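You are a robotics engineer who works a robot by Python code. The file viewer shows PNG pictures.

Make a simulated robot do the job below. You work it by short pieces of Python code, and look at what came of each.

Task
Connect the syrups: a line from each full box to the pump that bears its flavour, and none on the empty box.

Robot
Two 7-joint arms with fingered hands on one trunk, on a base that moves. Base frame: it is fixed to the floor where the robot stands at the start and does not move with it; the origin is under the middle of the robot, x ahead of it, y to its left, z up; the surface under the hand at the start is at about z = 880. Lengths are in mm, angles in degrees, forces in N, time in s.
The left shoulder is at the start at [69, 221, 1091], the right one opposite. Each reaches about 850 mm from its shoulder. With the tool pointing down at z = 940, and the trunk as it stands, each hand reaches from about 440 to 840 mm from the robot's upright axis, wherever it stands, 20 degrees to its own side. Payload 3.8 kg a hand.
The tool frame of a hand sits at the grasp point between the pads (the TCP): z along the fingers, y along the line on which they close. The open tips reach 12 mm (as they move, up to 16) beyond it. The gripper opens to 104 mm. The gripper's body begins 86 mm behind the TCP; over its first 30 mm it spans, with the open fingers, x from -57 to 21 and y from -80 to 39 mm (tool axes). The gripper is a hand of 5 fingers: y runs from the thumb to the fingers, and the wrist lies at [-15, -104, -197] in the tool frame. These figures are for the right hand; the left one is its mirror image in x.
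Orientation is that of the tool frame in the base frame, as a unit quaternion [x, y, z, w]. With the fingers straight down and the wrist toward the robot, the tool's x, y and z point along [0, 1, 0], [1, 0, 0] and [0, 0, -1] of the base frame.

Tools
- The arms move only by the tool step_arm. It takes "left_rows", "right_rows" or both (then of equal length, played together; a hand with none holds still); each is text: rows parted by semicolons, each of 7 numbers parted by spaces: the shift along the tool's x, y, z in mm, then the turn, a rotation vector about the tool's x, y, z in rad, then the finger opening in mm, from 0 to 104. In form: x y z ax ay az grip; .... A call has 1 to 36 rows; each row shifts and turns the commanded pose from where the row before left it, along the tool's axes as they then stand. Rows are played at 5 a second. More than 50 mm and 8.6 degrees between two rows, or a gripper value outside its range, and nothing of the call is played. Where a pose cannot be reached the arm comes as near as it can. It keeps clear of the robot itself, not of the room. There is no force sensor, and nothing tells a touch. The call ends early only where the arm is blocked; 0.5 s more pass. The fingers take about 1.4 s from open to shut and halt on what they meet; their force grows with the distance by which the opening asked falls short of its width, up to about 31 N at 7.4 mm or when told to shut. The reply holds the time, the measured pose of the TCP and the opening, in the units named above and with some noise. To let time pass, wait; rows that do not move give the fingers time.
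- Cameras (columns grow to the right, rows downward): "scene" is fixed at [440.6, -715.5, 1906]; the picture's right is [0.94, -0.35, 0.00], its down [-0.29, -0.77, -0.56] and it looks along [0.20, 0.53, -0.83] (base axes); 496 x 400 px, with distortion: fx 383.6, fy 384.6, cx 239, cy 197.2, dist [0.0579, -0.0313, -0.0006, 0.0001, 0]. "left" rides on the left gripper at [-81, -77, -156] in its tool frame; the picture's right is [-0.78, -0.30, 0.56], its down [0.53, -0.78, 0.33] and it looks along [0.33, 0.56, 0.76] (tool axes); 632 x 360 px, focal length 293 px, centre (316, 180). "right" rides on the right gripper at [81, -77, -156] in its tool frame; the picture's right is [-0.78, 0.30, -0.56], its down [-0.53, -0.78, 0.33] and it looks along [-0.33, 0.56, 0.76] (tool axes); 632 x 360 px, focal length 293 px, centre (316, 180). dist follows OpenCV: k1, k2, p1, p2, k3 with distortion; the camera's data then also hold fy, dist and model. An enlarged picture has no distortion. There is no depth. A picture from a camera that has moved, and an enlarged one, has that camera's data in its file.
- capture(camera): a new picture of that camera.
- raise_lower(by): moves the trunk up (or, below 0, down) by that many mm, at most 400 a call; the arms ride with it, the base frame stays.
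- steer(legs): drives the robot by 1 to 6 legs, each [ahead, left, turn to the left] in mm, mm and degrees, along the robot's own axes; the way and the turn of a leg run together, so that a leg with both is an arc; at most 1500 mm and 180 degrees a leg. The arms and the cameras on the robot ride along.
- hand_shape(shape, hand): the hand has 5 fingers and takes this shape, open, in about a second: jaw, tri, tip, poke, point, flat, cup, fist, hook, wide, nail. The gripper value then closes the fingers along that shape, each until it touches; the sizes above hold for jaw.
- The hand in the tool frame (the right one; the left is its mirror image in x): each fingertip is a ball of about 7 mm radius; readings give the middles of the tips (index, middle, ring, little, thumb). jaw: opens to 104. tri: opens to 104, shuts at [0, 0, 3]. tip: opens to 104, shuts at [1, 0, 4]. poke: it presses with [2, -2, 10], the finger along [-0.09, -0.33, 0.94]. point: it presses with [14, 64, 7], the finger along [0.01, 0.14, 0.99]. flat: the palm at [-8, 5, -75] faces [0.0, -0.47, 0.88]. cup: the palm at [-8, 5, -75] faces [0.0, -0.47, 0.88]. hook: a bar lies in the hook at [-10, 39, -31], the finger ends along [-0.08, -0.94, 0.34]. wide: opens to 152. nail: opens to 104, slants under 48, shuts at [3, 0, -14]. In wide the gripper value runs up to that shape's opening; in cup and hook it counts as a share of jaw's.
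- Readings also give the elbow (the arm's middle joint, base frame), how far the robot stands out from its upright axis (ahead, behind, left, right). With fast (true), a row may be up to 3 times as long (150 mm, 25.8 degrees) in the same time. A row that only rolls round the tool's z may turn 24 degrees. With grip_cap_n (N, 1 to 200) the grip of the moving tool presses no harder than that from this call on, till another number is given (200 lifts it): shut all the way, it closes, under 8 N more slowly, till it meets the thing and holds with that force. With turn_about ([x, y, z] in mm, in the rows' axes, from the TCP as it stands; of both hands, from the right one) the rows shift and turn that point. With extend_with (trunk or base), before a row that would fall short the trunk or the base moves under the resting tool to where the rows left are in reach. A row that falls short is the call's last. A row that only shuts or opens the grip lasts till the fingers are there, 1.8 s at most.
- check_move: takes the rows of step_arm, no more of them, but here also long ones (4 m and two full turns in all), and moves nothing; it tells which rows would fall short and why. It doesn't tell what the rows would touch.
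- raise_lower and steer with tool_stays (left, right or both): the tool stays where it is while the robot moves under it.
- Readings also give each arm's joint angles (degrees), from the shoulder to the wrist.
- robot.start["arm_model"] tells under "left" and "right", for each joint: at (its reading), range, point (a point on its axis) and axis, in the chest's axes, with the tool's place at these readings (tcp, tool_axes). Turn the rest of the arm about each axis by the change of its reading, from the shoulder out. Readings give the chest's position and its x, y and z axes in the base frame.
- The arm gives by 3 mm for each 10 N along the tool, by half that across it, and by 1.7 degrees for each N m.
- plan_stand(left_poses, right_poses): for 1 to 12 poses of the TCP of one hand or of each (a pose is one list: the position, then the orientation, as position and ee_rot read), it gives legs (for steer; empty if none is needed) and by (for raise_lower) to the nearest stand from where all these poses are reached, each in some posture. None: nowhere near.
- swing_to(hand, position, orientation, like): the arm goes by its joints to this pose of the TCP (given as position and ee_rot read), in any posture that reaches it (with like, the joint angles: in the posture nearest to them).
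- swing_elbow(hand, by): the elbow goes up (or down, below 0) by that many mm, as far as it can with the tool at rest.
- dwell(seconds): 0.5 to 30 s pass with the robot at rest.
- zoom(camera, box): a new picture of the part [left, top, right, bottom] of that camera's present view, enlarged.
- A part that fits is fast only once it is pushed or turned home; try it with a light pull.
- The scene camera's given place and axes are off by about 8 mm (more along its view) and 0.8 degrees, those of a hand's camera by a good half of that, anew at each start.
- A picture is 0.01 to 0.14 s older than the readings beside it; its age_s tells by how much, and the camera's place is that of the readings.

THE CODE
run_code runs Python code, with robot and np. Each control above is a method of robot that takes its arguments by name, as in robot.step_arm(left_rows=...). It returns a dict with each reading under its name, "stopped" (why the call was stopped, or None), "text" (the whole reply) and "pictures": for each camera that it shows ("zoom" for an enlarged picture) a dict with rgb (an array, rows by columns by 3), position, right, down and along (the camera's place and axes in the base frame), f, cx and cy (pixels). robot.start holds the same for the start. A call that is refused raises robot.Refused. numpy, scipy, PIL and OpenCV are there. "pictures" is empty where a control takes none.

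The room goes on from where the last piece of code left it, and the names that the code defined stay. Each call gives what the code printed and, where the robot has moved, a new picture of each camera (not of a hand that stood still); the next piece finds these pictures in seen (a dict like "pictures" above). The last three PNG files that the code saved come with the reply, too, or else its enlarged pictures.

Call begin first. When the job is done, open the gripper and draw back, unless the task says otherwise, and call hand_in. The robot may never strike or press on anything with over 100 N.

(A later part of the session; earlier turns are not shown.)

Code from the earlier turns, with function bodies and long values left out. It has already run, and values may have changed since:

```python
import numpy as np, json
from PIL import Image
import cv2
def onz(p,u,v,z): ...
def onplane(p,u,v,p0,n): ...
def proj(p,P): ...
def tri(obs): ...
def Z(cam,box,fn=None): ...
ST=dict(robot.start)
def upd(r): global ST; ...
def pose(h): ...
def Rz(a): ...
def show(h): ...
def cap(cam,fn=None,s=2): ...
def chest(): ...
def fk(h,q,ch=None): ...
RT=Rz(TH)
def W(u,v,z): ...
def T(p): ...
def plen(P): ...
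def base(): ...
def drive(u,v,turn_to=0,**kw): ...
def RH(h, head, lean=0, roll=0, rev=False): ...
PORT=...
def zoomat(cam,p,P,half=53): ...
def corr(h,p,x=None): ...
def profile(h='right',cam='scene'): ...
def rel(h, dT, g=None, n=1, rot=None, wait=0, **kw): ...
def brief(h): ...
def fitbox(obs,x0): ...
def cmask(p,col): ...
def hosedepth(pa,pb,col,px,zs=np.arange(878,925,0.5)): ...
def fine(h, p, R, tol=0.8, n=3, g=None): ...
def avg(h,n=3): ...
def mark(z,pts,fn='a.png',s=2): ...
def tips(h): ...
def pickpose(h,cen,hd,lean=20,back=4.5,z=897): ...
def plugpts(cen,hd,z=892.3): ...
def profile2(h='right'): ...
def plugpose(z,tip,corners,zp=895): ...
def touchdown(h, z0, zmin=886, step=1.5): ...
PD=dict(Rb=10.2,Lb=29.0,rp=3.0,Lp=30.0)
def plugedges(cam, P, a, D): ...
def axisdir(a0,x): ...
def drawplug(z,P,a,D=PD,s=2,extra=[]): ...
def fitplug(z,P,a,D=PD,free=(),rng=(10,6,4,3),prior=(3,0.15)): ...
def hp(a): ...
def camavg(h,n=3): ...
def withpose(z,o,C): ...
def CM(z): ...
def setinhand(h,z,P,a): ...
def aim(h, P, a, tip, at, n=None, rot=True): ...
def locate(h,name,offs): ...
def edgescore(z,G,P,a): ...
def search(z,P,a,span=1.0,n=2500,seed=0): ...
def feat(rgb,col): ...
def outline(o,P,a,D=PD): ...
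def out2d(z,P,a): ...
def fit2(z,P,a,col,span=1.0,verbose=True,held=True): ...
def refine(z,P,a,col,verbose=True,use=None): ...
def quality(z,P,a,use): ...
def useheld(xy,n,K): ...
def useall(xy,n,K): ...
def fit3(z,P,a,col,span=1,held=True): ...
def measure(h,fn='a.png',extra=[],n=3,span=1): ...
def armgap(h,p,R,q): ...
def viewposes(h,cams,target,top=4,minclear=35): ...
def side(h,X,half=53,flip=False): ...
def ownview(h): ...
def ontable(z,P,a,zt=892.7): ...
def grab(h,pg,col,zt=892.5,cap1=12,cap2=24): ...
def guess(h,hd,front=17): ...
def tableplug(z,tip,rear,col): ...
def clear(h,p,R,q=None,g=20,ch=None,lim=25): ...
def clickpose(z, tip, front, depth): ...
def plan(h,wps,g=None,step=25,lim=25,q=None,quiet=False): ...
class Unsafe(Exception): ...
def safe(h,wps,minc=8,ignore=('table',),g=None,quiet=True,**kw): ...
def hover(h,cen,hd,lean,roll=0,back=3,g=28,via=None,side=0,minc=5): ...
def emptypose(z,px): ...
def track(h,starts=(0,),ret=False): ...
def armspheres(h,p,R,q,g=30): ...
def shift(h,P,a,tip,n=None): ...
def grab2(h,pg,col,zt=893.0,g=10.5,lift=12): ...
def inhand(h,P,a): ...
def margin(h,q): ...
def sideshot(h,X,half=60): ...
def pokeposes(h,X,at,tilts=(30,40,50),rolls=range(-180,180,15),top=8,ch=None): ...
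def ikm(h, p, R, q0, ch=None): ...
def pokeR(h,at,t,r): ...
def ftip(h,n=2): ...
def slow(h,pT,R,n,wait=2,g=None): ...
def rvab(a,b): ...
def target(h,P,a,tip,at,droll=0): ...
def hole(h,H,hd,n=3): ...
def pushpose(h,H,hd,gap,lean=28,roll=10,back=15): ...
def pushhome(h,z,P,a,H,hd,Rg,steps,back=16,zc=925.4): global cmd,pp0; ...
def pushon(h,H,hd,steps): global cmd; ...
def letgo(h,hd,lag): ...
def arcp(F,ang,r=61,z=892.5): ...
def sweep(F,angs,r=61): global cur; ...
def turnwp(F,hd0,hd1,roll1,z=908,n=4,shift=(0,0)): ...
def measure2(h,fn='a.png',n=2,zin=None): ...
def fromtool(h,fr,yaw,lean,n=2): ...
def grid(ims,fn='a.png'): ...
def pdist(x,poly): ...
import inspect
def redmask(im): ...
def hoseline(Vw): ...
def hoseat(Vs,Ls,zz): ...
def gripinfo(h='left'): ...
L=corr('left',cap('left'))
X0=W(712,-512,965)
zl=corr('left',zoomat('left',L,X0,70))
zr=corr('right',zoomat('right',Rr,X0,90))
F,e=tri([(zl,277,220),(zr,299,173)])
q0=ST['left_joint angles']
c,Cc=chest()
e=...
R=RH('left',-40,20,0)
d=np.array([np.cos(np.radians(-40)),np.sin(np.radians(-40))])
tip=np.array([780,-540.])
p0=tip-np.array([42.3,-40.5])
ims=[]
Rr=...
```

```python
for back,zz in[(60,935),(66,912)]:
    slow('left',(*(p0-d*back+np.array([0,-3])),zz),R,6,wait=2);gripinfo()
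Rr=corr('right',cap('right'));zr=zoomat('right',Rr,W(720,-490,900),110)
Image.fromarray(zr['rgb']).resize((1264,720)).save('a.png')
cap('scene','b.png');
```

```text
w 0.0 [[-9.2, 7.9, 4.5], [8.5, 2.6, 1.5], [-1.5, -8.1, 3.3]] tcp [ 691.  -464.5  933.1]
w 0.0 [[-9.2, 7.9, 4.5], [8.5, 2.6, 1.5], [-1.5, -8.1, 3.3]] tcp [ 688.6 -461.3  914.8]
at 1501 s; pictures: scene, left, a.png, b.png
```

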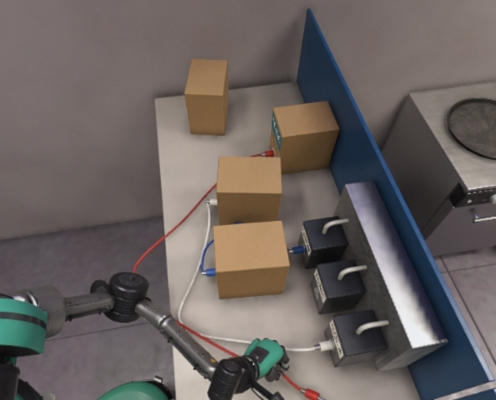

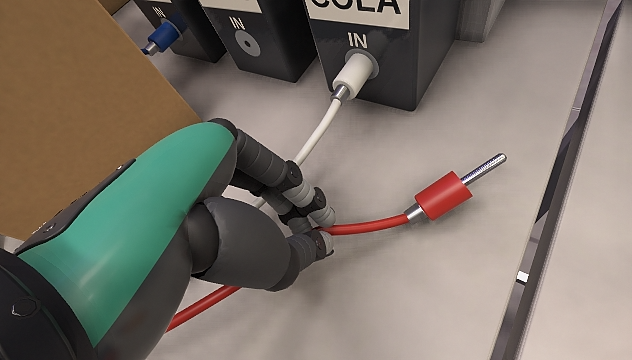

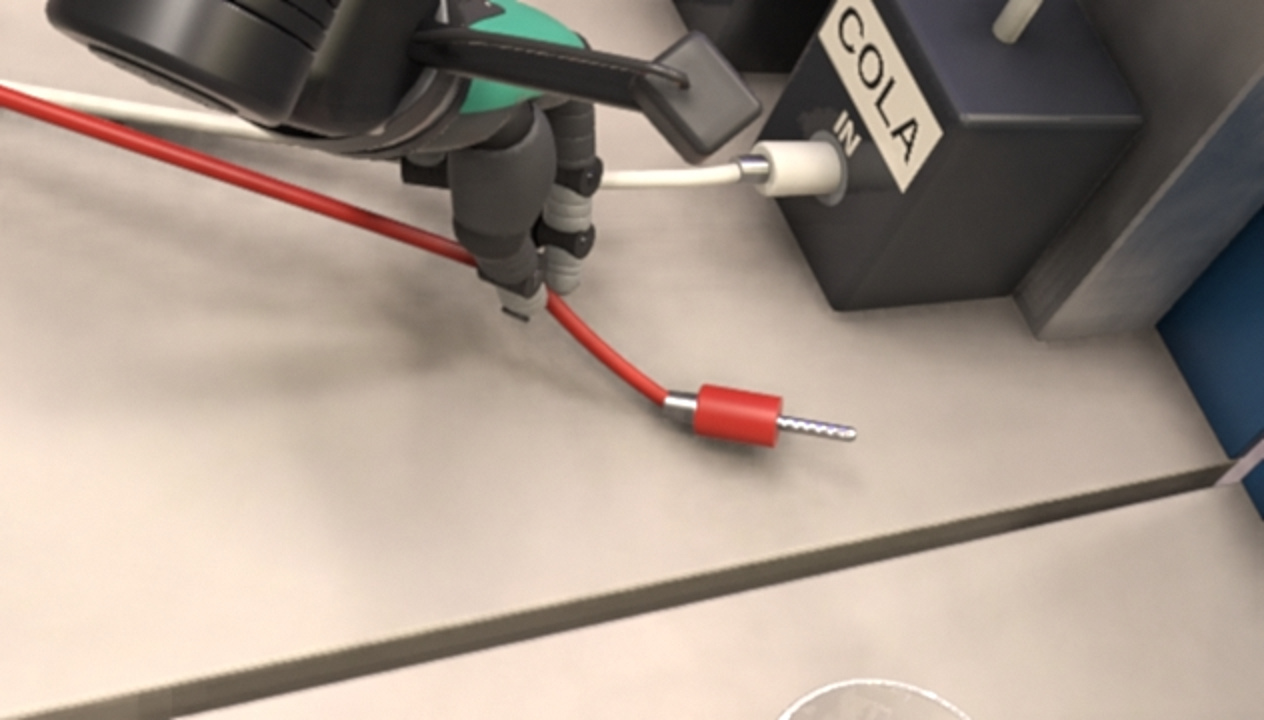

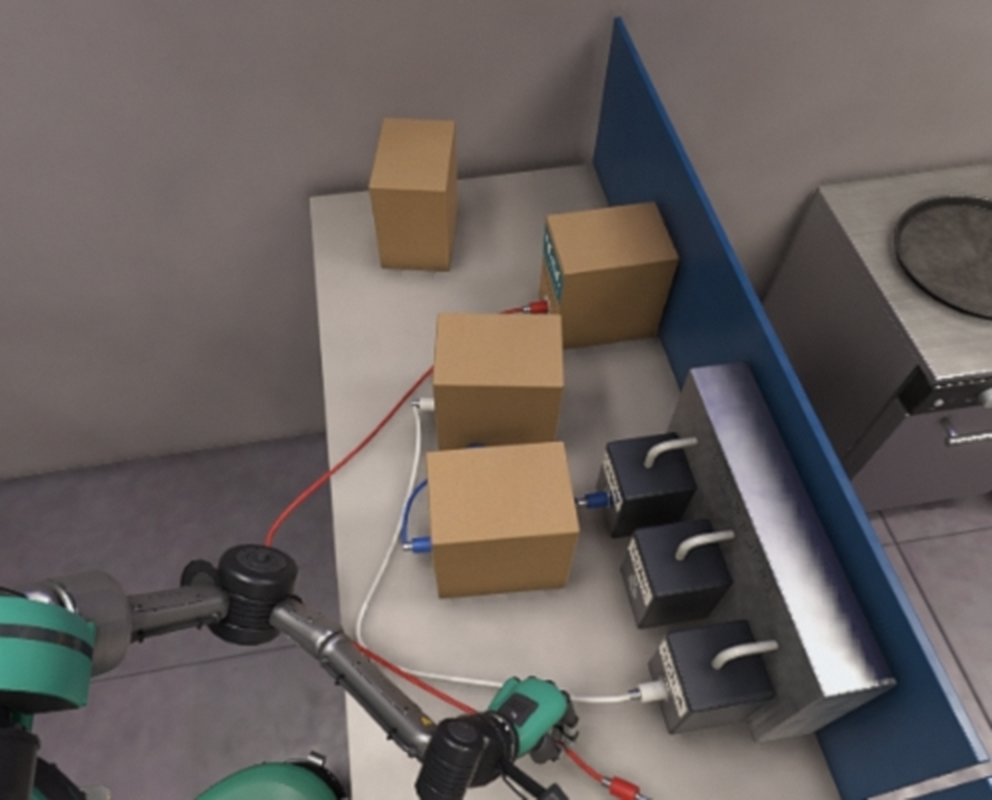

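```python
slow('left',(688,-461,899),R,5,wait=2);gripinfo()
ims=[cap('left')['rgb']]
rel('left',[0,0,0],g=6,wait=2);ims.append(cap('left')['rgb'])
rel('left',[0,0,0],g=11,wait=3);ims.append(cap('left')['rgb'])
upd(robot.dwell(seconds=4));ims.append(cap('left')['rgb']);gripinfo()
Image.fromarray(np.vstack([np.hstack(ims[:2]),np.hstack(ims[2:])])).save('a.png')
```

```text
w 0.0 [[-9.2, 7.9, 4.5], [8.5, 2.6, 1.5], [-1.5, -8.1, 3.3]] tcp [ 688.2 -460.5  899.9]
w 11.8 [[-9.7, 12.4, 3.7], [9.2, 11.4, 4.2], [-0.3, -13.6, 3.0]] tcp [ 688.3 -460.4  899.9]
at 1509 s; pictures: scene, left, a.png
```

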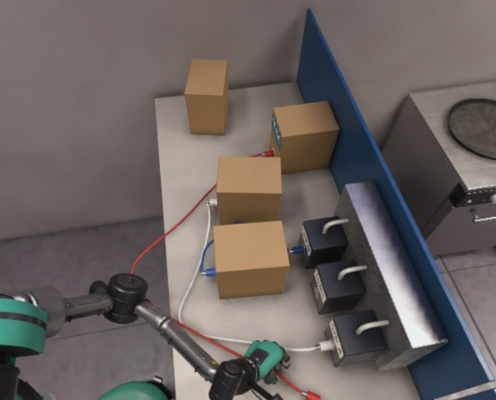

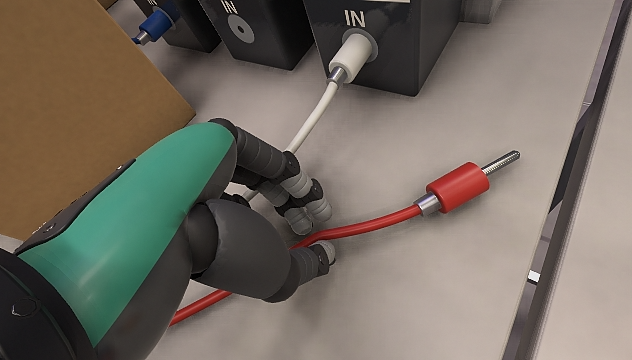

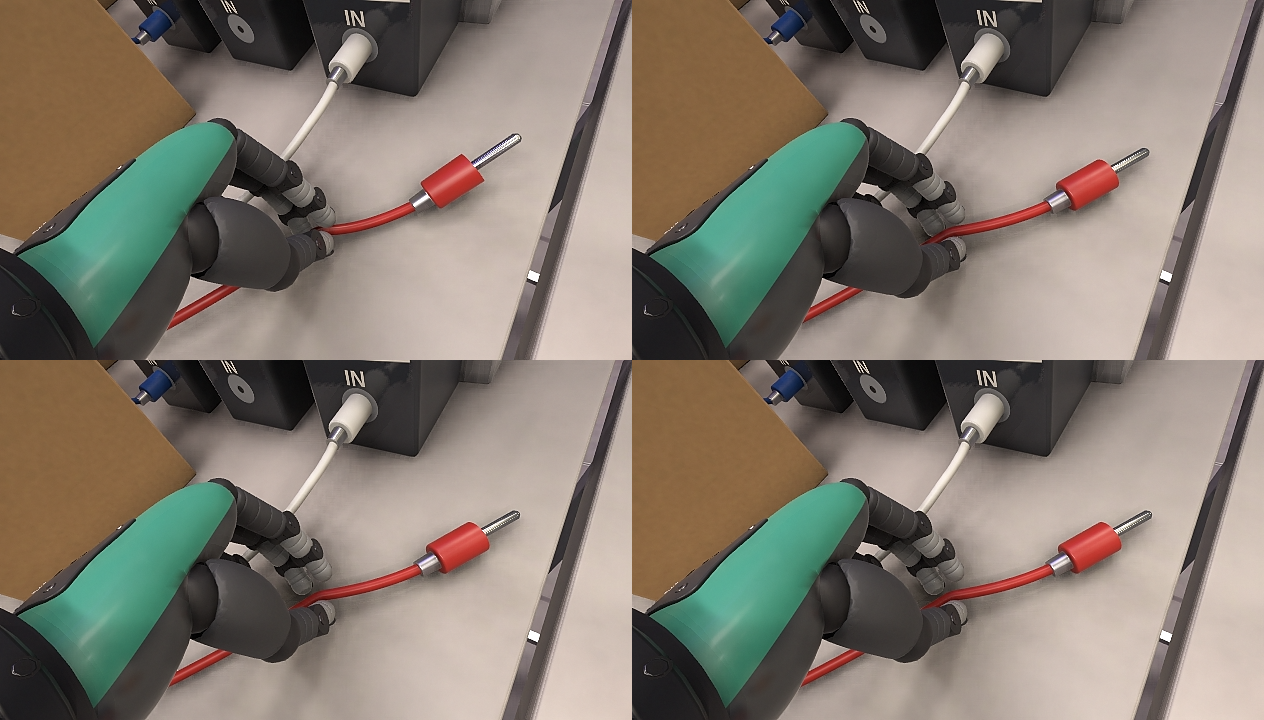

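```python
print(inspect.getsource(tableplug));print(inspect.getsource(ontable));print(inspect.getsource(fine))
o,C=camavg('left',2);full=withpose(cap('left'),o,C)
tp=onz(full,518,154,892.7);rr=onz(full,436,198,892.7);a=tp-rr;a/=np.linalg.norm(a);P=tp-a*PD['Lp']
z=withpose(zoomat('left',full,P,70),o,C)
P,a=fit3(z,P,a,'red',span=0,held=False);print(T(P),hp(a));P,a=ontable(z,P,a);print(T(P),hp(a))
Image.fromarray(drawplug(z,P,a)).save('a.png')
rel('left',[0,0,0],g=28,wait=2);rel('left',[0,0,35],n=5,wait=2)
```

```text
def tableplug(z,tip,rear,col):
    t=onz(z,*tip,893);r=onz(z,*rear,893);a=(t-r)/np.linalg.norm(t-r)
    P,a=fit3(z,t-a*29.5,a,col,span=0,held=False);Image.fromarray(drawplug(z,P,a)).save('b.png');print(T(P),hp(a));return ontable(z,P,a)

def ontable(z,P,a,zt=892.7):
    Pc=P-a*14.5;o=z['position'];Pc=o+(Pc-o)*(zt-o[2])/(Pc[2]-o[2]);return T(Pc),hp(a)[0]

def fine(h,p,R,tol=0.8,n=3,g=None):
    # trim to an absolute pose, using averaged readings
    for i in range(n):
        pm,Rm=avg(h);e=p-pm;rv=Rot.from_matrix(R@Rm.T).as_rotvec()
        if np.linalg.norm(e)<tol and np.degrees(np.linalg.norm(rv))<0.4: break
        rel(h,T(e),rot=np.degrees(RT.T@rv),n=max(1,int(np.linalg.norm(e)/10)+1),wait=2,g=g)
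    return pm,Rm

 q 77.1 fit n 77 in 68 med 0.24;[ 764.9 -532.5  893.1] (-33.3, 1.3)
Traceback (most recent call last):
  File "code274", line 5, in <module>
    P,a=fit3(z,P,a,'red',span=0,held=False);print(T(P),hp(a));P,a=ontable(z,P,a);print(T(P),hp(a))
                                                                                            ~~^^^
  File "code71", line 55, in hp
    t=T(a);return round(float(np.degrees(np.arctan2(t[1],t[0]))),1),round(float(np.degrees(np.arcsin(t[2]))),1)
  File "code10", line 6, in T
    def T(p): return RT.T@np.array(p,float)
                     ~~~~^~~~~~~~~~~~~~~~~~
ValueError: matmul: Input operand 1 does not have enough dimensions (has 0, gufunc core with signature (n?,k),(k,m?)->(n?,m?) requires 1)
at 1510 s; pictures: scene, 2439_zoom.png
```

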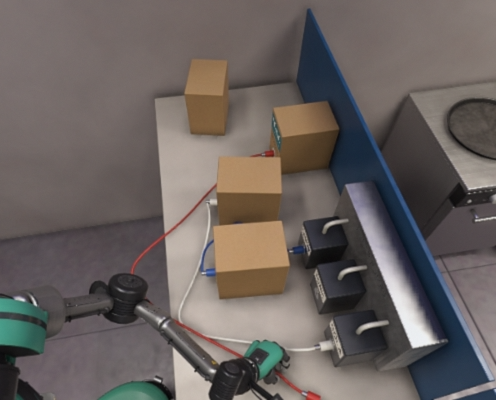

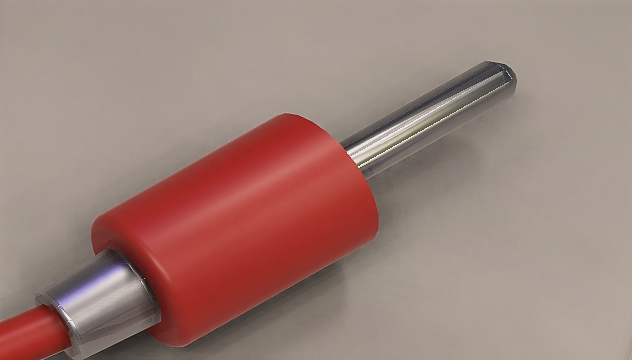

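```python
cen,hdp=P,a;print(cen,hdp)
rel('left',[0,0,0],g=28,wait=2);rel('left',[0,0,35],n=5,wait=2)
H=PORT['ptonic'][0];print(T(H))
for lean in(-4,0,4,8,12):
  for roll in(0,-6,-12,-18):
    out=[]
    for uu in(765,775,790,805):
        Rg=RH('left',0,lean,roll);pp=W(uu,-293.6,925.5)-Rg@np.array([0,-0.5,2.5])
        cl=clear('left',pp,Rg,g=14,lim=40);out.append(' '.join('%s:%d'%(k,v[0]) for k,v in cl.items() if k in('lemon','hcola','pcola') and v[0]<20))
    print(lean,roll,out)
```

```text
[ 752.8 -524.5  892.7] -33.3
[ 825.  -293.6  926.2]
-4 0 ['lemon:-9', 'lemon:-10', 'lemon:-1', 'lemon:11']
-4 -6 ['lemon:0 hcola:10', 'lemon:0 hcola:9', 'lemon:5 hcola:9', 'lemon:16 pcola:12 hcola:9']
-4 -12 ['lemon:3 hcola:-6', 'lemon:4 hcola:-8', 'lemon:13 pcola:14 hcola:-8', 'pcola:3 hcola:-8']
-4 -18 ['lemon:4 hcola:-15', 'lemon:8 hcola:-24', 'lemon:17 pcola:10 hcola:-24', 'pcola:-2 hcola:-24']
0 0 ['lemon:-9', 'lemon:-10', 'lemon:-6', 'lemon:6']
0 -6 ['lemon:0 hcola:19', 'lemon:0 hcola:15', 'lemon:1 hcola:14', 'lemon:11 pcola:15 hcola:14']
0 -12 ['lemon:2 hcola:4', 'lemon:3 hcola:-1', 'lemon:10 hcola:-3', 'lemon:17 pcola:8 hcola:-3']
0 -18 ['lemon:2 hcola:-3', 'lemon:7 hcola:-12', 'lemon:15 pcola:17 hcola:-18', 'pcola:3 hcola:-18']
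4 0 ['lemon:-10', 'lemon:-9', 'lemon:-9', 'lemon:0']
4 -6 ['lemon:-2', 'lemon:0', 'lemon:0 hcola:18', 'lemon:6 pcola:19 hcola:18']
4 -12 ['lemon:0 hcola:16', 'lemon:2 hcola:9', 'lemon:8 hcola:2', 'lemon:13 pcola:13 hcola:1']
4 -18 ['lemon:1 hcola:9', 'lemon:6 hcola:0', 'lemon:13 hcola:-10', 'pcola:9 hcola:-12']
8 0 ['lemon:-9', 'lemon:-10', 'lemon:-10', 'lemon:-3']
8 -6 ['lemon:-5', 'lemon:-1', 'lemon:-1', 'lemon:2']
8 -12 ['lemon:-2', 'lemon:2', 'lemon:6 hcola:11', 'lemon:10 pcola:18 hcola:5']
8 -18 ['lemon:0', 'lemon:5 hcola:13', 'lemon:11 hcola:0', 'lemon:18 pcola:15 hcola:-7']
12 0 ['lemon:-11', 'lemon:-10', 'lemon:-9', 'lemon:-7']
12 -6 ['lemon:-7', 'lemon:-1', 'lemon:-1', 'lemon:0']
12 -12 ['lemon:-4', 'lemon:1', 'lemon:6', 'lemon:7 hcola:12']
12 -18 ['lemon:-2', 'lemon:4', 'lemon:9 hcola:13', 'lemon:15 hcola:1']
at 1513 s; pictures: scene, left
```

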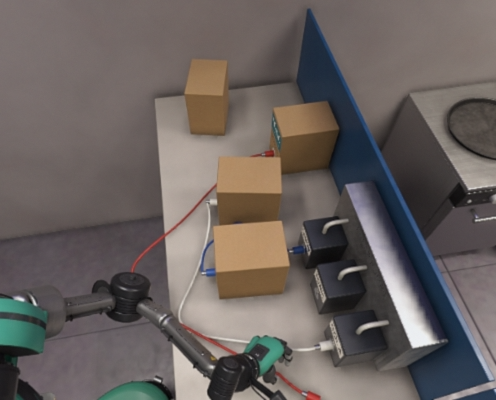

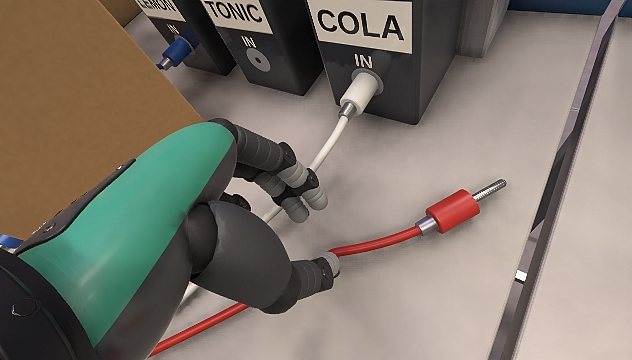

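```python
pg,Rg=pickpose('left',cen,hdp,lean=9,back=3.5,z=893.5)
try:
    safe('left',[(pg+np.array([0,0,35]),Rg)],g=28,step=15,astep=3,quiet=False)
    fine('left',pg+np.array([0,0,30]),Rg,n=2)
except Unsafe as e: print('UNSAFE',e)
o,C=camavg('left',3);full=withpose(dict(f=292.8,cx=316.,cy=180.),o,C)
a=RT@Rz(hdp)@np.array([1.,0,0]);P=W(*cen)+a*14.5
z=withpose(zoomat('left',full,P,55),o,C)
P,a=fit3(z,P,a,'red',span=0,held=False);print(T(P),hp(a));cen,hdp=ontable(z,P,a);print(cen,hdp)
Image.fromarray(drawplug(z,P,a)).save('a.png');show('left')
```

```text
wp [ 749.9 -522.6  928.5] q [  64.   -1.  -52.   61.    5. -101.   97.] e 0.0 elb [ 413. -368. 1067.]
 near: {} armgap 234
 q 68.8 fit n 78 in 60 med 0.19;[ 766.3 -533.8  892.6] (-33.1, 0.3)
[ 754.1 -526.   892.7] -33.1
left p [ 637.9 -654.3  922.4] x [-0.7, 0.69, -0.16] y [0.7, 0.71, 0.0] z [0.11, -0.11, -0.99] w 28.4 elb [337.9, -435.9, 1065.9] q [63.9, -0.8, -52.1, 60.9, 4.7, -99.7, 97.4] t 1520.0
at 1520 s; pictures: scene, left, a.png
```

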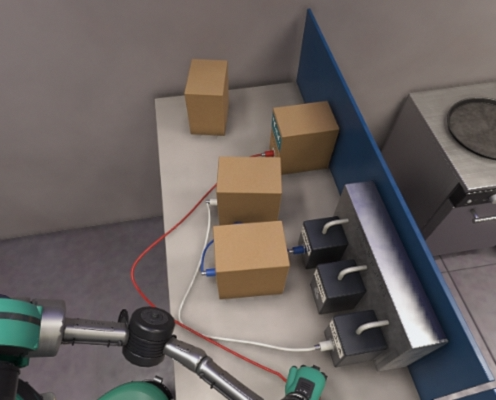

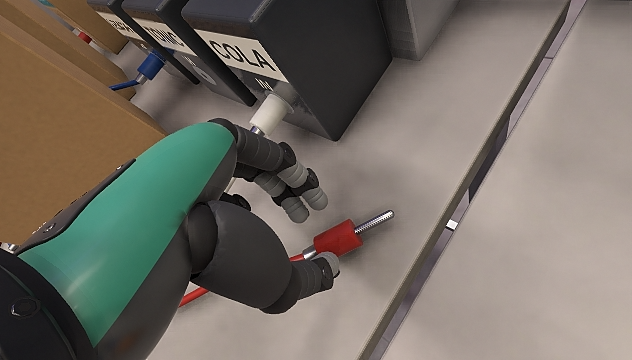

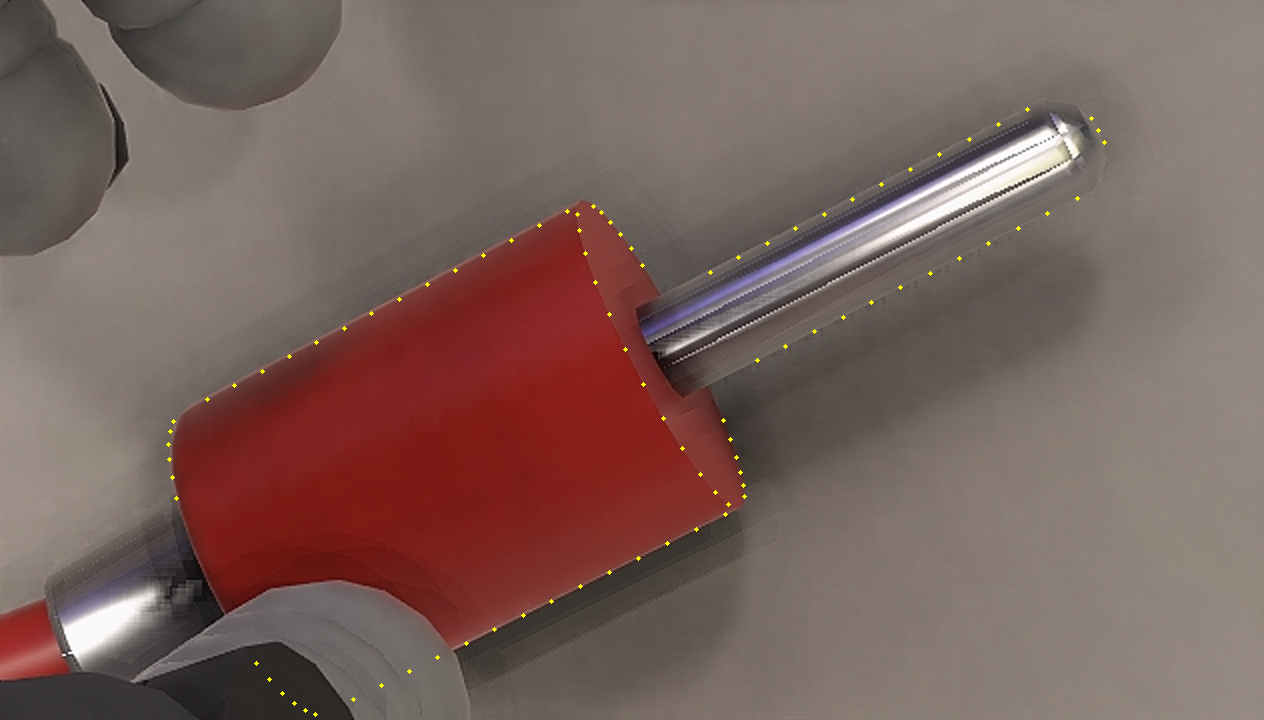

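```python
pg,Rg=pickpose('left',cen,hdp,lean=9,back=3.5,z=893.5)
fine('left',pg+np.array([0,0,30]),Rg,n=1)
grab2('left',pg,'red',zt=893,g=10,lift=15)
P,a,z=measure2('left',n=2)
```

```text
low [ 752.6 -523.4  900.8]
touch [ 751.  -524.   893.1]
w 16.5
w 16.6 [[-8.4, 15.8, 3.2], [10.1, 16.4, 3.2], [25.4, -3.8, -65.8], [37.0, -5.4, -71.5], [0.1, -14.1, 2.1]]
 q 69.0 fit n 70 in 61 med 0.4; front [ 765.9 -534.4  904.7] tip [ 790.4 -550.7  903.6] head,pitch (-33.6, -2.1) w 16.6 | tool [-18.6   1.3  -0.5] yaw,lean [-0.5 11.2]
at 1533 s; pictures: scene, left, a.png
```

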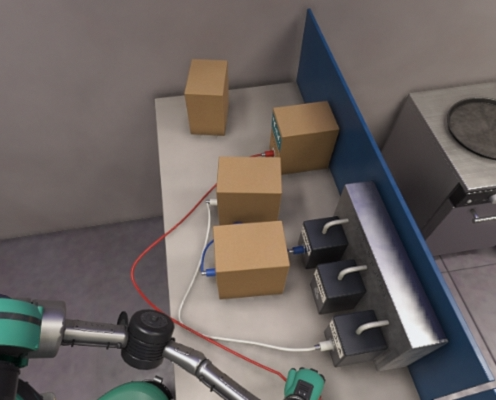

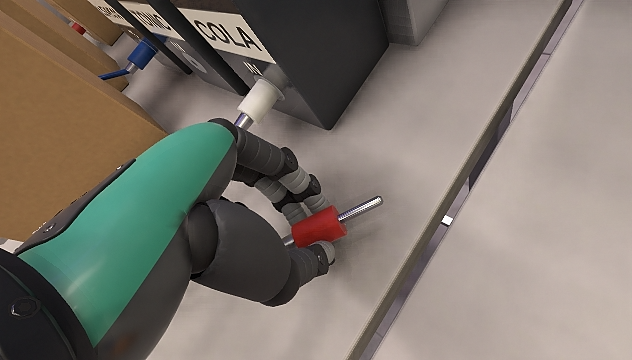

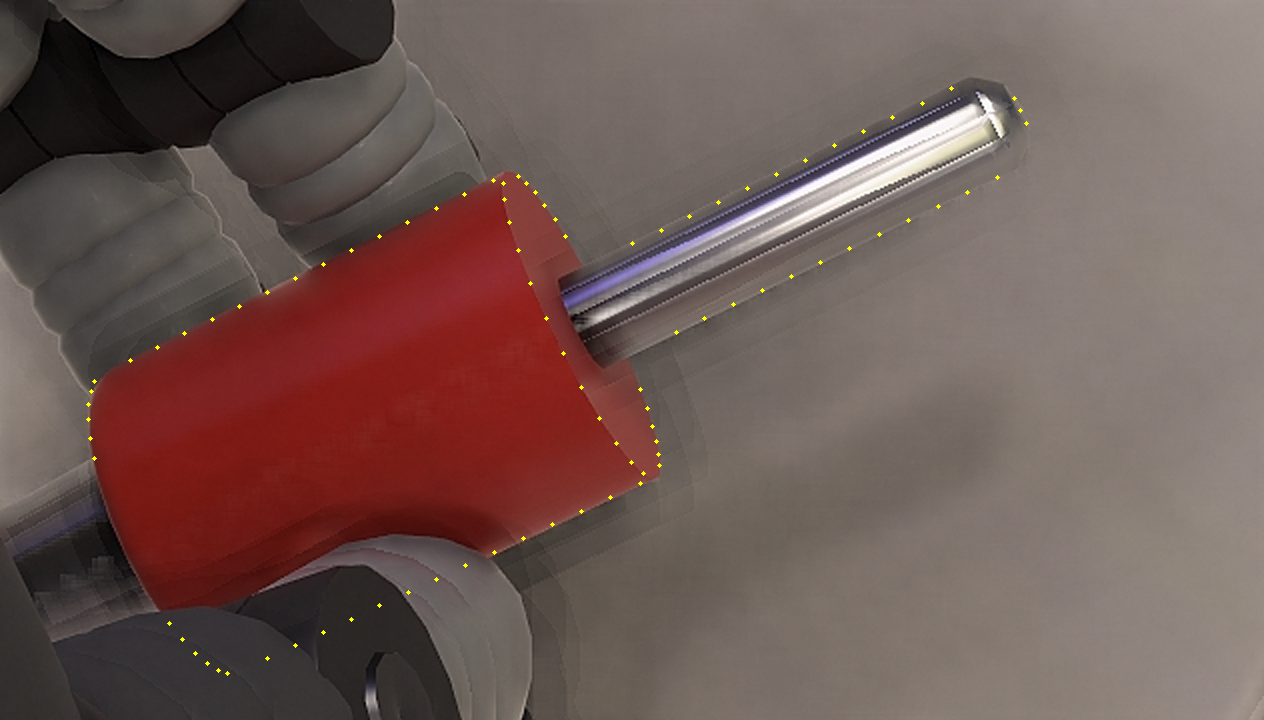

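```python
at=RT@np.array([1.,0,0]);H=PORT['ptonic'][0].copy();H[2]=925.5
pf,Rf=target('left',P,a,H+at*29.45,at,droll=-12);print(T(pf),T(Rf[:,2]*100),T(RH('left',0,11,-12)[:,2]*100))
q0=ST['left_joint angles'];c,Cc=chest();print(base(),T(c))
for dv in(0,50,100,150,200):
  for dz in(0,-50):
    ch=(c+RT@np.array([5-dz*0.2,dv,dz],float),Cc)
    q,e=ikm('left',pf,Rf,q0,ch);q2,e2=ikm('left',pf-at*70+RT@np.array([0,-40,30]),Rf,q,ch)
    print(dv,dz,q.round(),round(e,1),margin('left',q),margin('left',q2),'elb',T(fk('left',q,ch)[2][3]).round(),{k:v for k,v in clear('left',pf,Rf,q,g=14,ch=ch,lim=30).items() if v[1]=='arm'})
print(clear('left',pf,Rf,g=14,lim=30))
```

```text
[ 805.6 -293.2  927.6] [ 19.6  21.6 -95.6] [ 19.1  20.4 -96. ]
(array([ 119. , -565.3]), 0.09999999999999964) [ 112.7 -560.2 1203.5]
0 0 [ 73.   2. -44.  30. -10. -96. 109.] 0.0 (18, 6) (6, 6) elb [ 437. -350. 1110.] {}
0 -50 [  67.   -2.  -20.   44.  -35. -102.   96.] 0.0 (12, 6) (4, 6) elb [ 438. -359. 1038.] {}
50 0 [ 82.  -7. -69.  14.  15. -92. 116.] 0.9 (12, 4) (16, 6) elb [ 439. -350. 1145.] {}
50 -50 [  81.    3.  -64.   36.   12. -106.  114.] 0.0 (9, 6) (14, 6) elb [ 455. -299. 1090.] {}
100 0 [ 81. -13. -57.  11.   3. -92. 117.] 10.0 (9, 4) (14, 6) elb [ 432. -329. 1149.] {}
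100 -50 [  88.   -8.  -84.   19.   32. -100.  118.] 0.3 (14, 2) (12, 6) elb [ 450. -311. 1119.] {}
150 0 [ 80. -18. -44.  11. -11. -93. 119.] 21.5 (4, 2) (0, 6) elb [ 425. -299. 1150.] {}
150 -50 [ 86. -18. -58.  11.   5. -99. 117.] 11.0 (5, 2) (9, 6) elb [ 437. -302. 1122.] {}
200 0 [ 80. -22. -46.  11.  -9. -93. 122.] 35.2 (1, 2) (0, 2) elb [ 417. -267. 1151.] {}
200 -50 [ 85. -22. -49.  11.  -4. -99. 119.] 25.0 (0, 2) (2, 2) elb [ 428. -271. 1123.] {}
{'lemon': (9, ('hand', [35.0, 15.0, -85.0])), 'pcola': (21, ('hand', [3.0, -45.0, -90.0])), 'hcola': (9, ('hand', [-85.0, -84.0, -165.0])), 'ptonic': (1, ('hand', [-9.0, 13.0, 4.0]))}
at 1533 s; pictures: none, as the robot has not moved
```

```python
a5=RT@Rz(5)@np.array([1.,0,0])
p1,R1=target('left',P,a,H-a5*45+RT@np.array([0,-22,12]),a5,droll=-12);print(T(p1))
wps=[(W(745,-515,965),None),(W(720,-420,975),RH('left',-12,10,-5)),(p1+RT@np.array([-5,-15,25]),R1),(p1,R1)]
try:
    safe('left',wps,g=14,step=10,astep=2.5,quiet=False);gripinfo()
    r=upd(robot.raise_lower(by=-30,tool_stays='left'));print(r['stopped'])
except Unsafe as e: print('UNSAFE',e)
P,a,z=measure2('left',n=2);zh,uv=hole('left',H,0);show('left')
```

```text
[ 731.4 -323.4  939.6]
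 wp [ 745. -515.  965.] q [  66.    0.  -50.   66.    5. -106.   95.] e 0.0 elb [ 417. -359. 1075.]
 wp [ 720. -420.  975.] q [  79.   17.  -73.   74.   31. -115.  123.] e 0.0 elb [ 431. -281. 1128.]
 wp [ 726.4 -338.4  964.6] q [  88.   18.  -91.   63.   44. -115.  136.] e 0.0 elb [ 437. -276. 1163.]
 wp [ 731.4 -323.4  939.6] q [  86.   19.  -92.   61.   43. -111.  136.] e 0.0 elb [ 434. -273. 1153.]
 near: {'lemon': (19, ('hand', [-9.0, 35.0, -22.0]), [731.0, -323.0, 940.0])} armgap 218
w 16.6 [[-8.4, 15.8, 3.2], [10.1, 16.4, 3.2], [0.1, -14.1, 2.1]] tcp [ 731.1 -322.7  938.8]
None
 q 71.8 fit n 70 in 65 med 0.26; front [ 748.5 -321.5  939. ] tip [ 777.8 -318.7  938.7] head,pitch (5.4, -0.7) w 16.6 | tool [-18.9   1.1  -0.9] yaw,lean [-0.3 11.5]
cam [ 791.4 -430.2 1082. ] score 0.85 on face [ 825.  -289.6  920.3] on z [ 823.9 -294.1  925.5]
left p [ 656.8 -454.9  938.8] x [-0.97, 0.13, -0.19] y [0.09, 0.97, 0.21] z [0.21, 0.19, -0.96] w 16.6 elb [384.3, -338.2, 1134.6] q [89.8, 21.5, -90.1, 66.5, 43.6, -115.7, 135.5] t 1543.1
at 1543 s; pictures: scene, right, left, a.png, b.png
```

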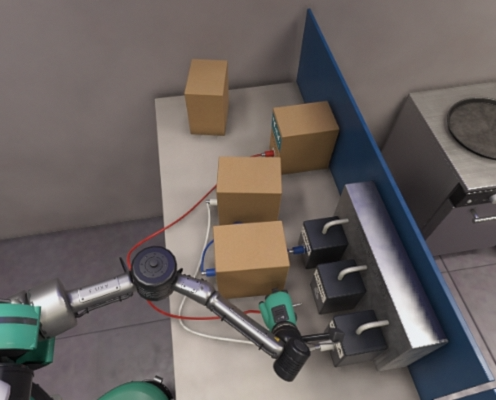

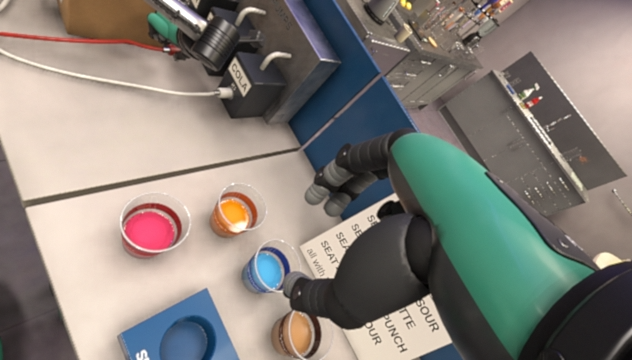

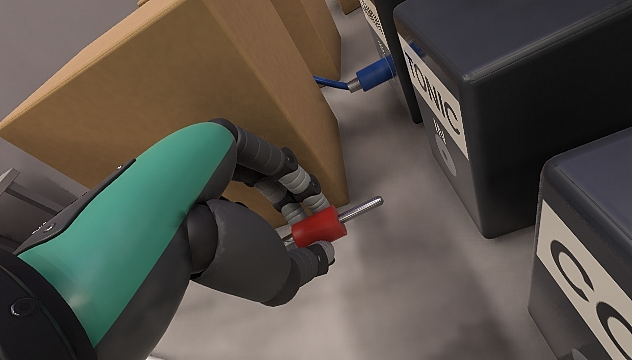

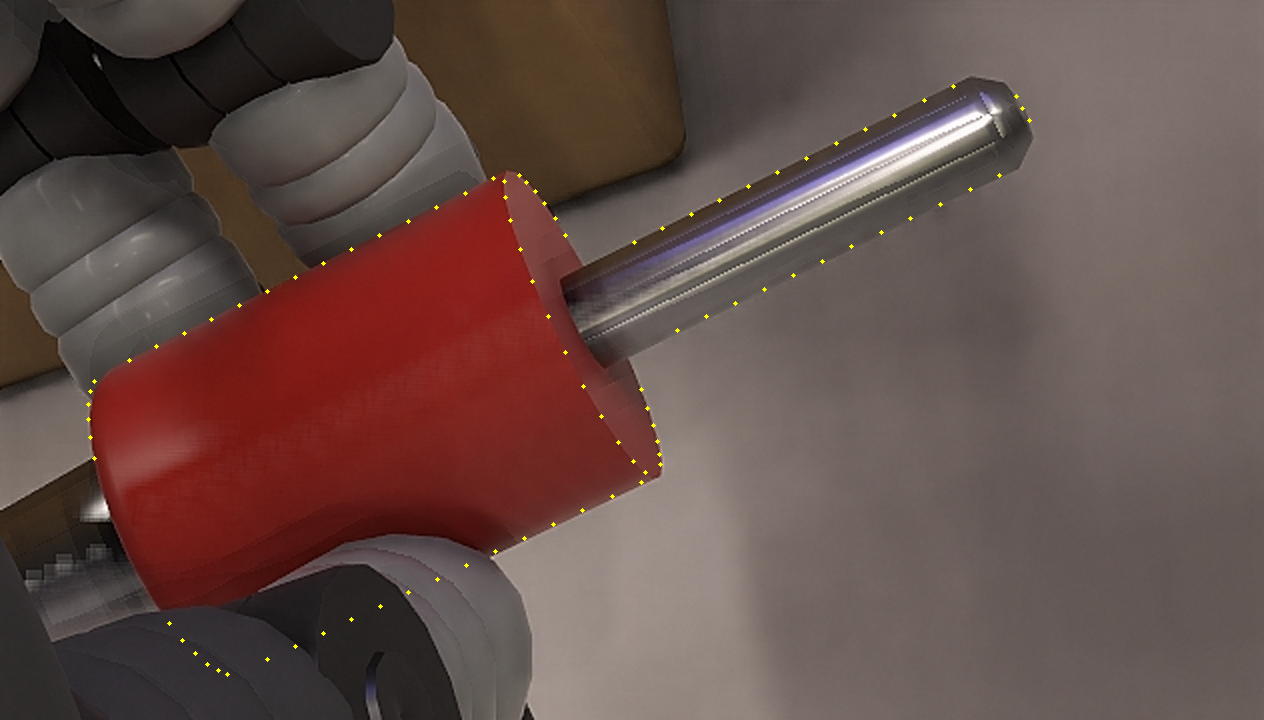

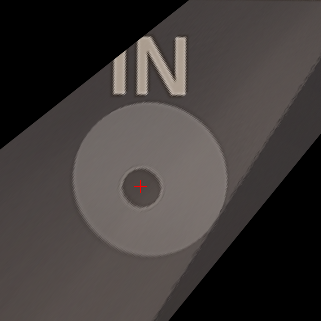

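```python
print('lemon corner',T(onz(z,340,75,884)))
H=W(823.9,-294.1,925.5)
a4=RT@Rz(4)@np.array([1.,0,0])
for off in([-10,-12,3],[-10,0,0],[0,0,0]):
    pp,RR=target('left',P,a,H+RT@np.array(off,float),a4);print(off,T(pp),clear('left',pp,RR,g=16,lim=25))
aim('left',P,a,H+RT@np.array([-12.,-10,3]),a4,n=10)
P,a,z=measure2('left',n=2);zh,uv=hole('left',H,0);show('left')
```

```text
lemon corner [ 744.  -266.5  884. ]
[-10, -12, 3] [ 767.  -308.8  928.1] {'lemon': (5, ('hand', [9.0, 36.0, -22.0]))}
[-10, 0, 0] [ 767.  -296.8  925.1] {'lemon': (-2, ('hand', [9.0, 35.0, -29.0]))}
[0, 0, 0] [ 777.  -296.8  925.1] {'lemon': (6, ('hand', [10.0, 33.0, -35.0])), 'hcola': (21, ('hand', [-85.0, -84.0, -165.0]))}
 move [ 34.   15.7 -10.7] rot [ 0.  -0.7 -1.4]
 q 66.2 fit n 70 in 61 med 0.34; front [ 782.6 -309.7  928.1] tip [ 812.  -307.8  928.2] head,pitch (3.7, 0.1) w 16.6 | tool [-18.7   0.9  -1.1] yaw,lean [-0.7 11.6]
cam [ 820.8 -420.5 1070.9] score 0.25 on face [ 823.9 -307.1  902.9] on z [ 823.5 -322.4  925.5]
left p [ 692.7 -449.2  927.1] x [-0.97, 0.16, -0.2] y [0.11, 0.97, 0.22] z [0.23, 0.19, -0.95] w 16.6 elb [385.5, -359.2, 1133.8] q [90.2, 17.6, -92.7, 55.5, 42.5, -108.1, 131.0] t 1548.2
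at 1548 s; pictures: scene, left, a.png, b.png
```

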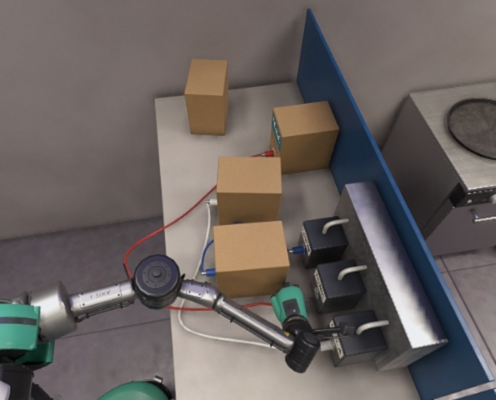

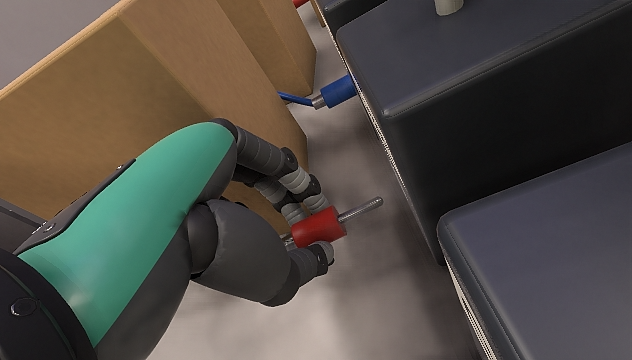

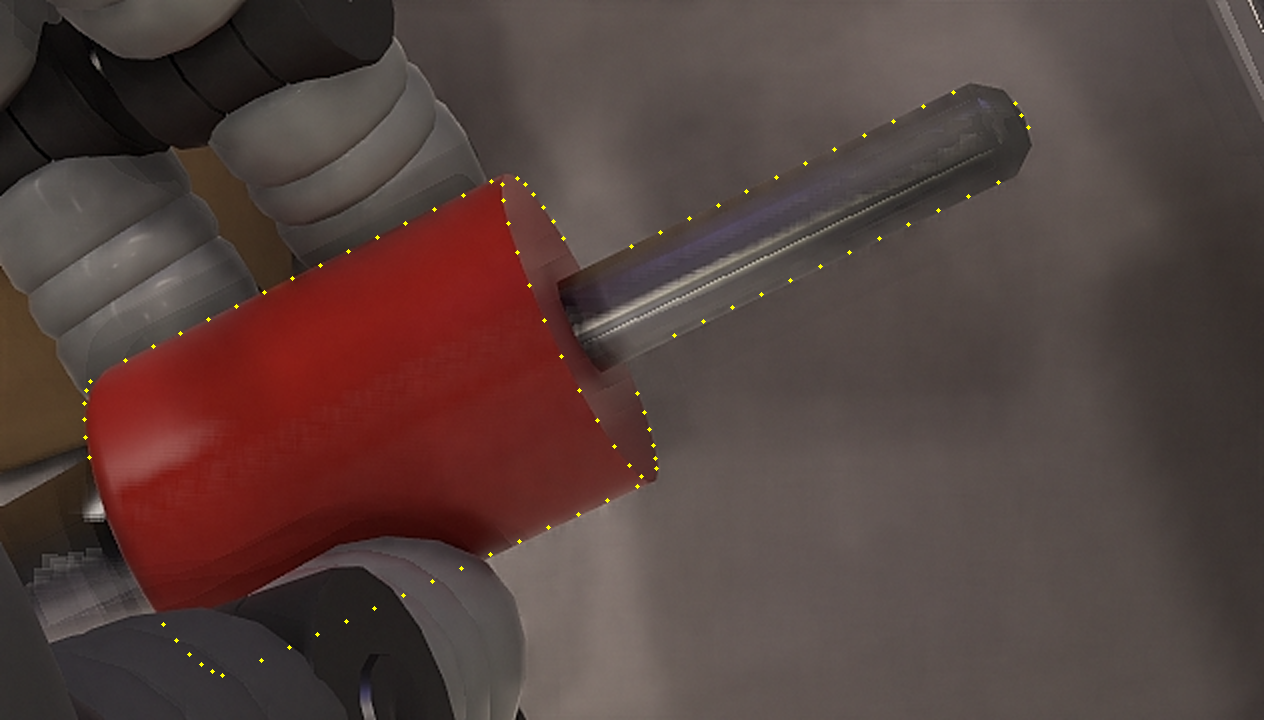

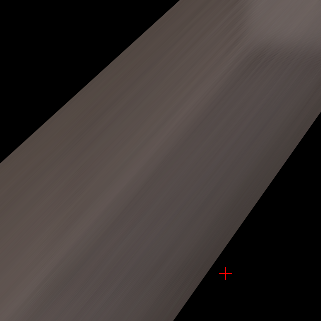

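```python
a3=RT@Rz(3)@np.array([1.,0,0])
aim('left',P,a,H-a3*5,a3,n=5)
P,a,z=measure2('left',n=3)
e=T(H-a3*5-(P+a*PD['Lp']));print('err',e)
if np.linalg.norm(e)>0.7:
    aim('left',P,a,H-a3*5,a3,n=2);P,a,z=measure2('left',n=3)
zs=Z('scene',[280,275,363,342]);Rr=corr('right',cap('right'));zr=zoomat('right',Rr,H,53)
Image.fromarray(np.hstack([cv2.resize(zs['rgb'],(446,360)),zr['rgb']])).resize((1617,540)).save('b.png')
```

```text
move [ 6.8 14.  -2.6] rot [-0.   0.1 -0.7]
 q 58.4 fit n 70 in 61 med 0.34; front [ 792.4 -295.5  924.6] tip [ 821.9 -294.3  924.8] head,pitch (2.3, 0.5) w 15.4 | tool [-19.9   1.   -0.8] yaw,lean [-1.2 10.8]
err [-3.  -0.1  0.7]
 move [-2.9 -0.6  1.1] rot [-0.   0.5  0.7]
 q 59.5 fit n 69 in 60 med 0.34; front [ 790.6 -294.9  923.7] tip [ 819.8 -291.6  922.7] head,pitch (6.4, -1.8) w 16.1 | tool [-19.9   1.8  -0.7] yaw,lean [ 2.4 13.1]
at 1554 s; pictures: scene, left, a.png, b.png
```

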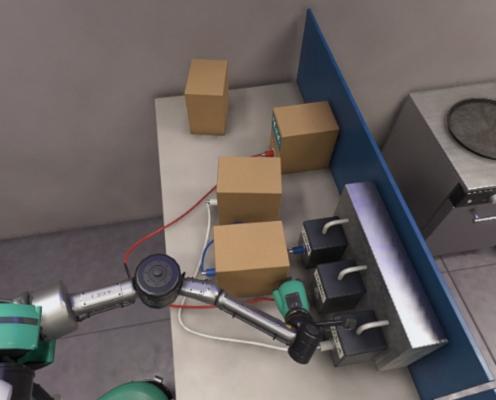

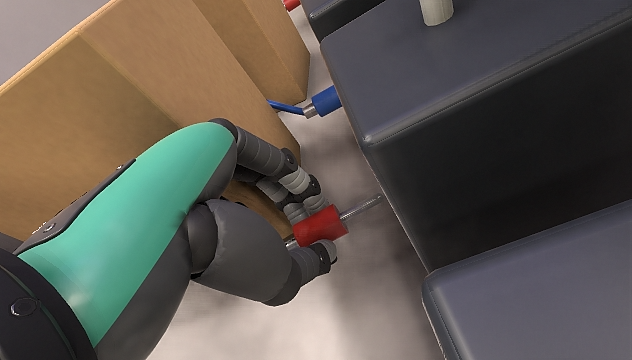

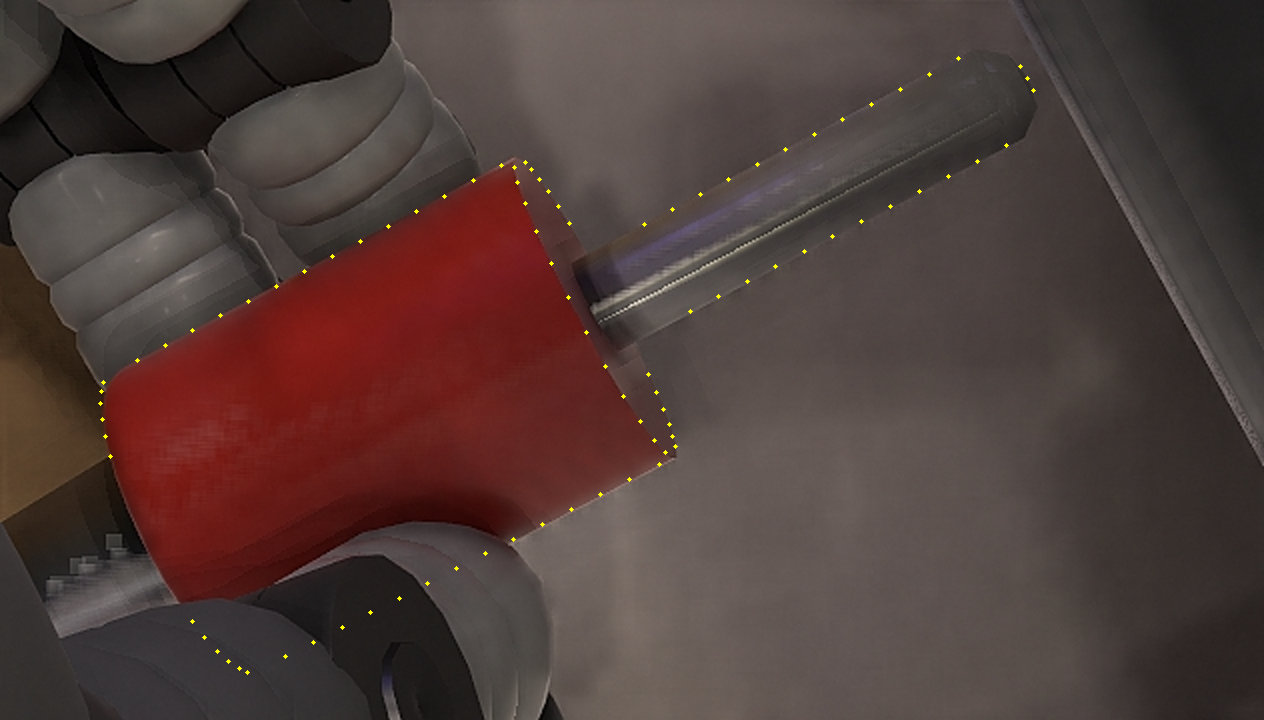

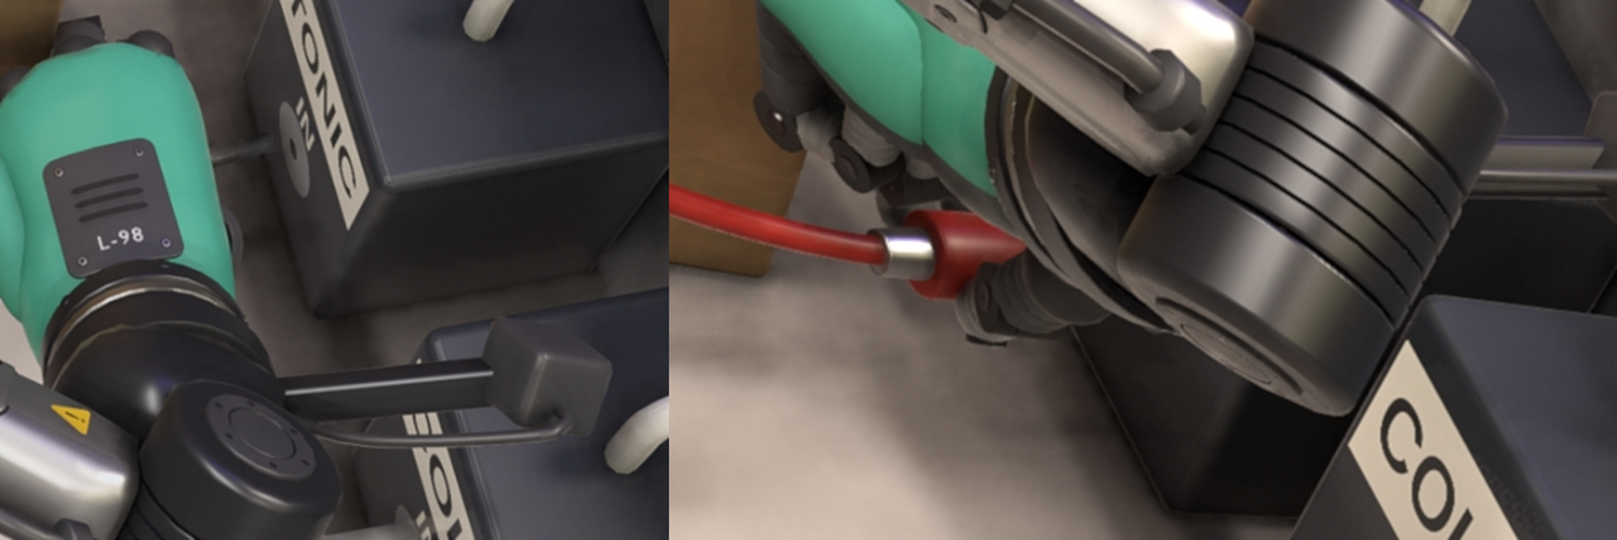

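```python
a5=RT@Rz(5.5)@np.array([1.,0,0])
aim('left',P,a,H-a5*2.5,a5,n=3)
P,a,z=measure2('left',n=3);gripinfo()
print('err',T(H-a5*2.5-(P+a*PD['Lp'])))
zs=Z('scene',[290,275,373,342]);Image.fromarray(cv2.resize(zs['rgb'][60:260,60:330],None,fx=4,fy=4,interpolation=cv2.INTER_CUBIC)).save('b.png')
```

```text
move [ 1.5 -2.   1.3] rot [ 0.2 -1.8 -0.9]
 q 57.7 fit n 69 in 62 med 0.35; front [ 792.8 -296.8  926.7] tip [ 822.1 -293.9  926.4] head,pitch (5.5, -0.5) w 15.6 | tool [-19.6   1.8  -0.5] yaw,lean [ 2.1 13.5]
w 15.6 [[-8.5, 15.8, 3.5], [8.0, 14.3, 2.9], [0.1, -14.6, 1.2]] tcp [ 774.6 -298.4  927.8]
err [-0.7 -0.4 -0.9]
at 1556 s; pictures: scene, a.png, b.png
```

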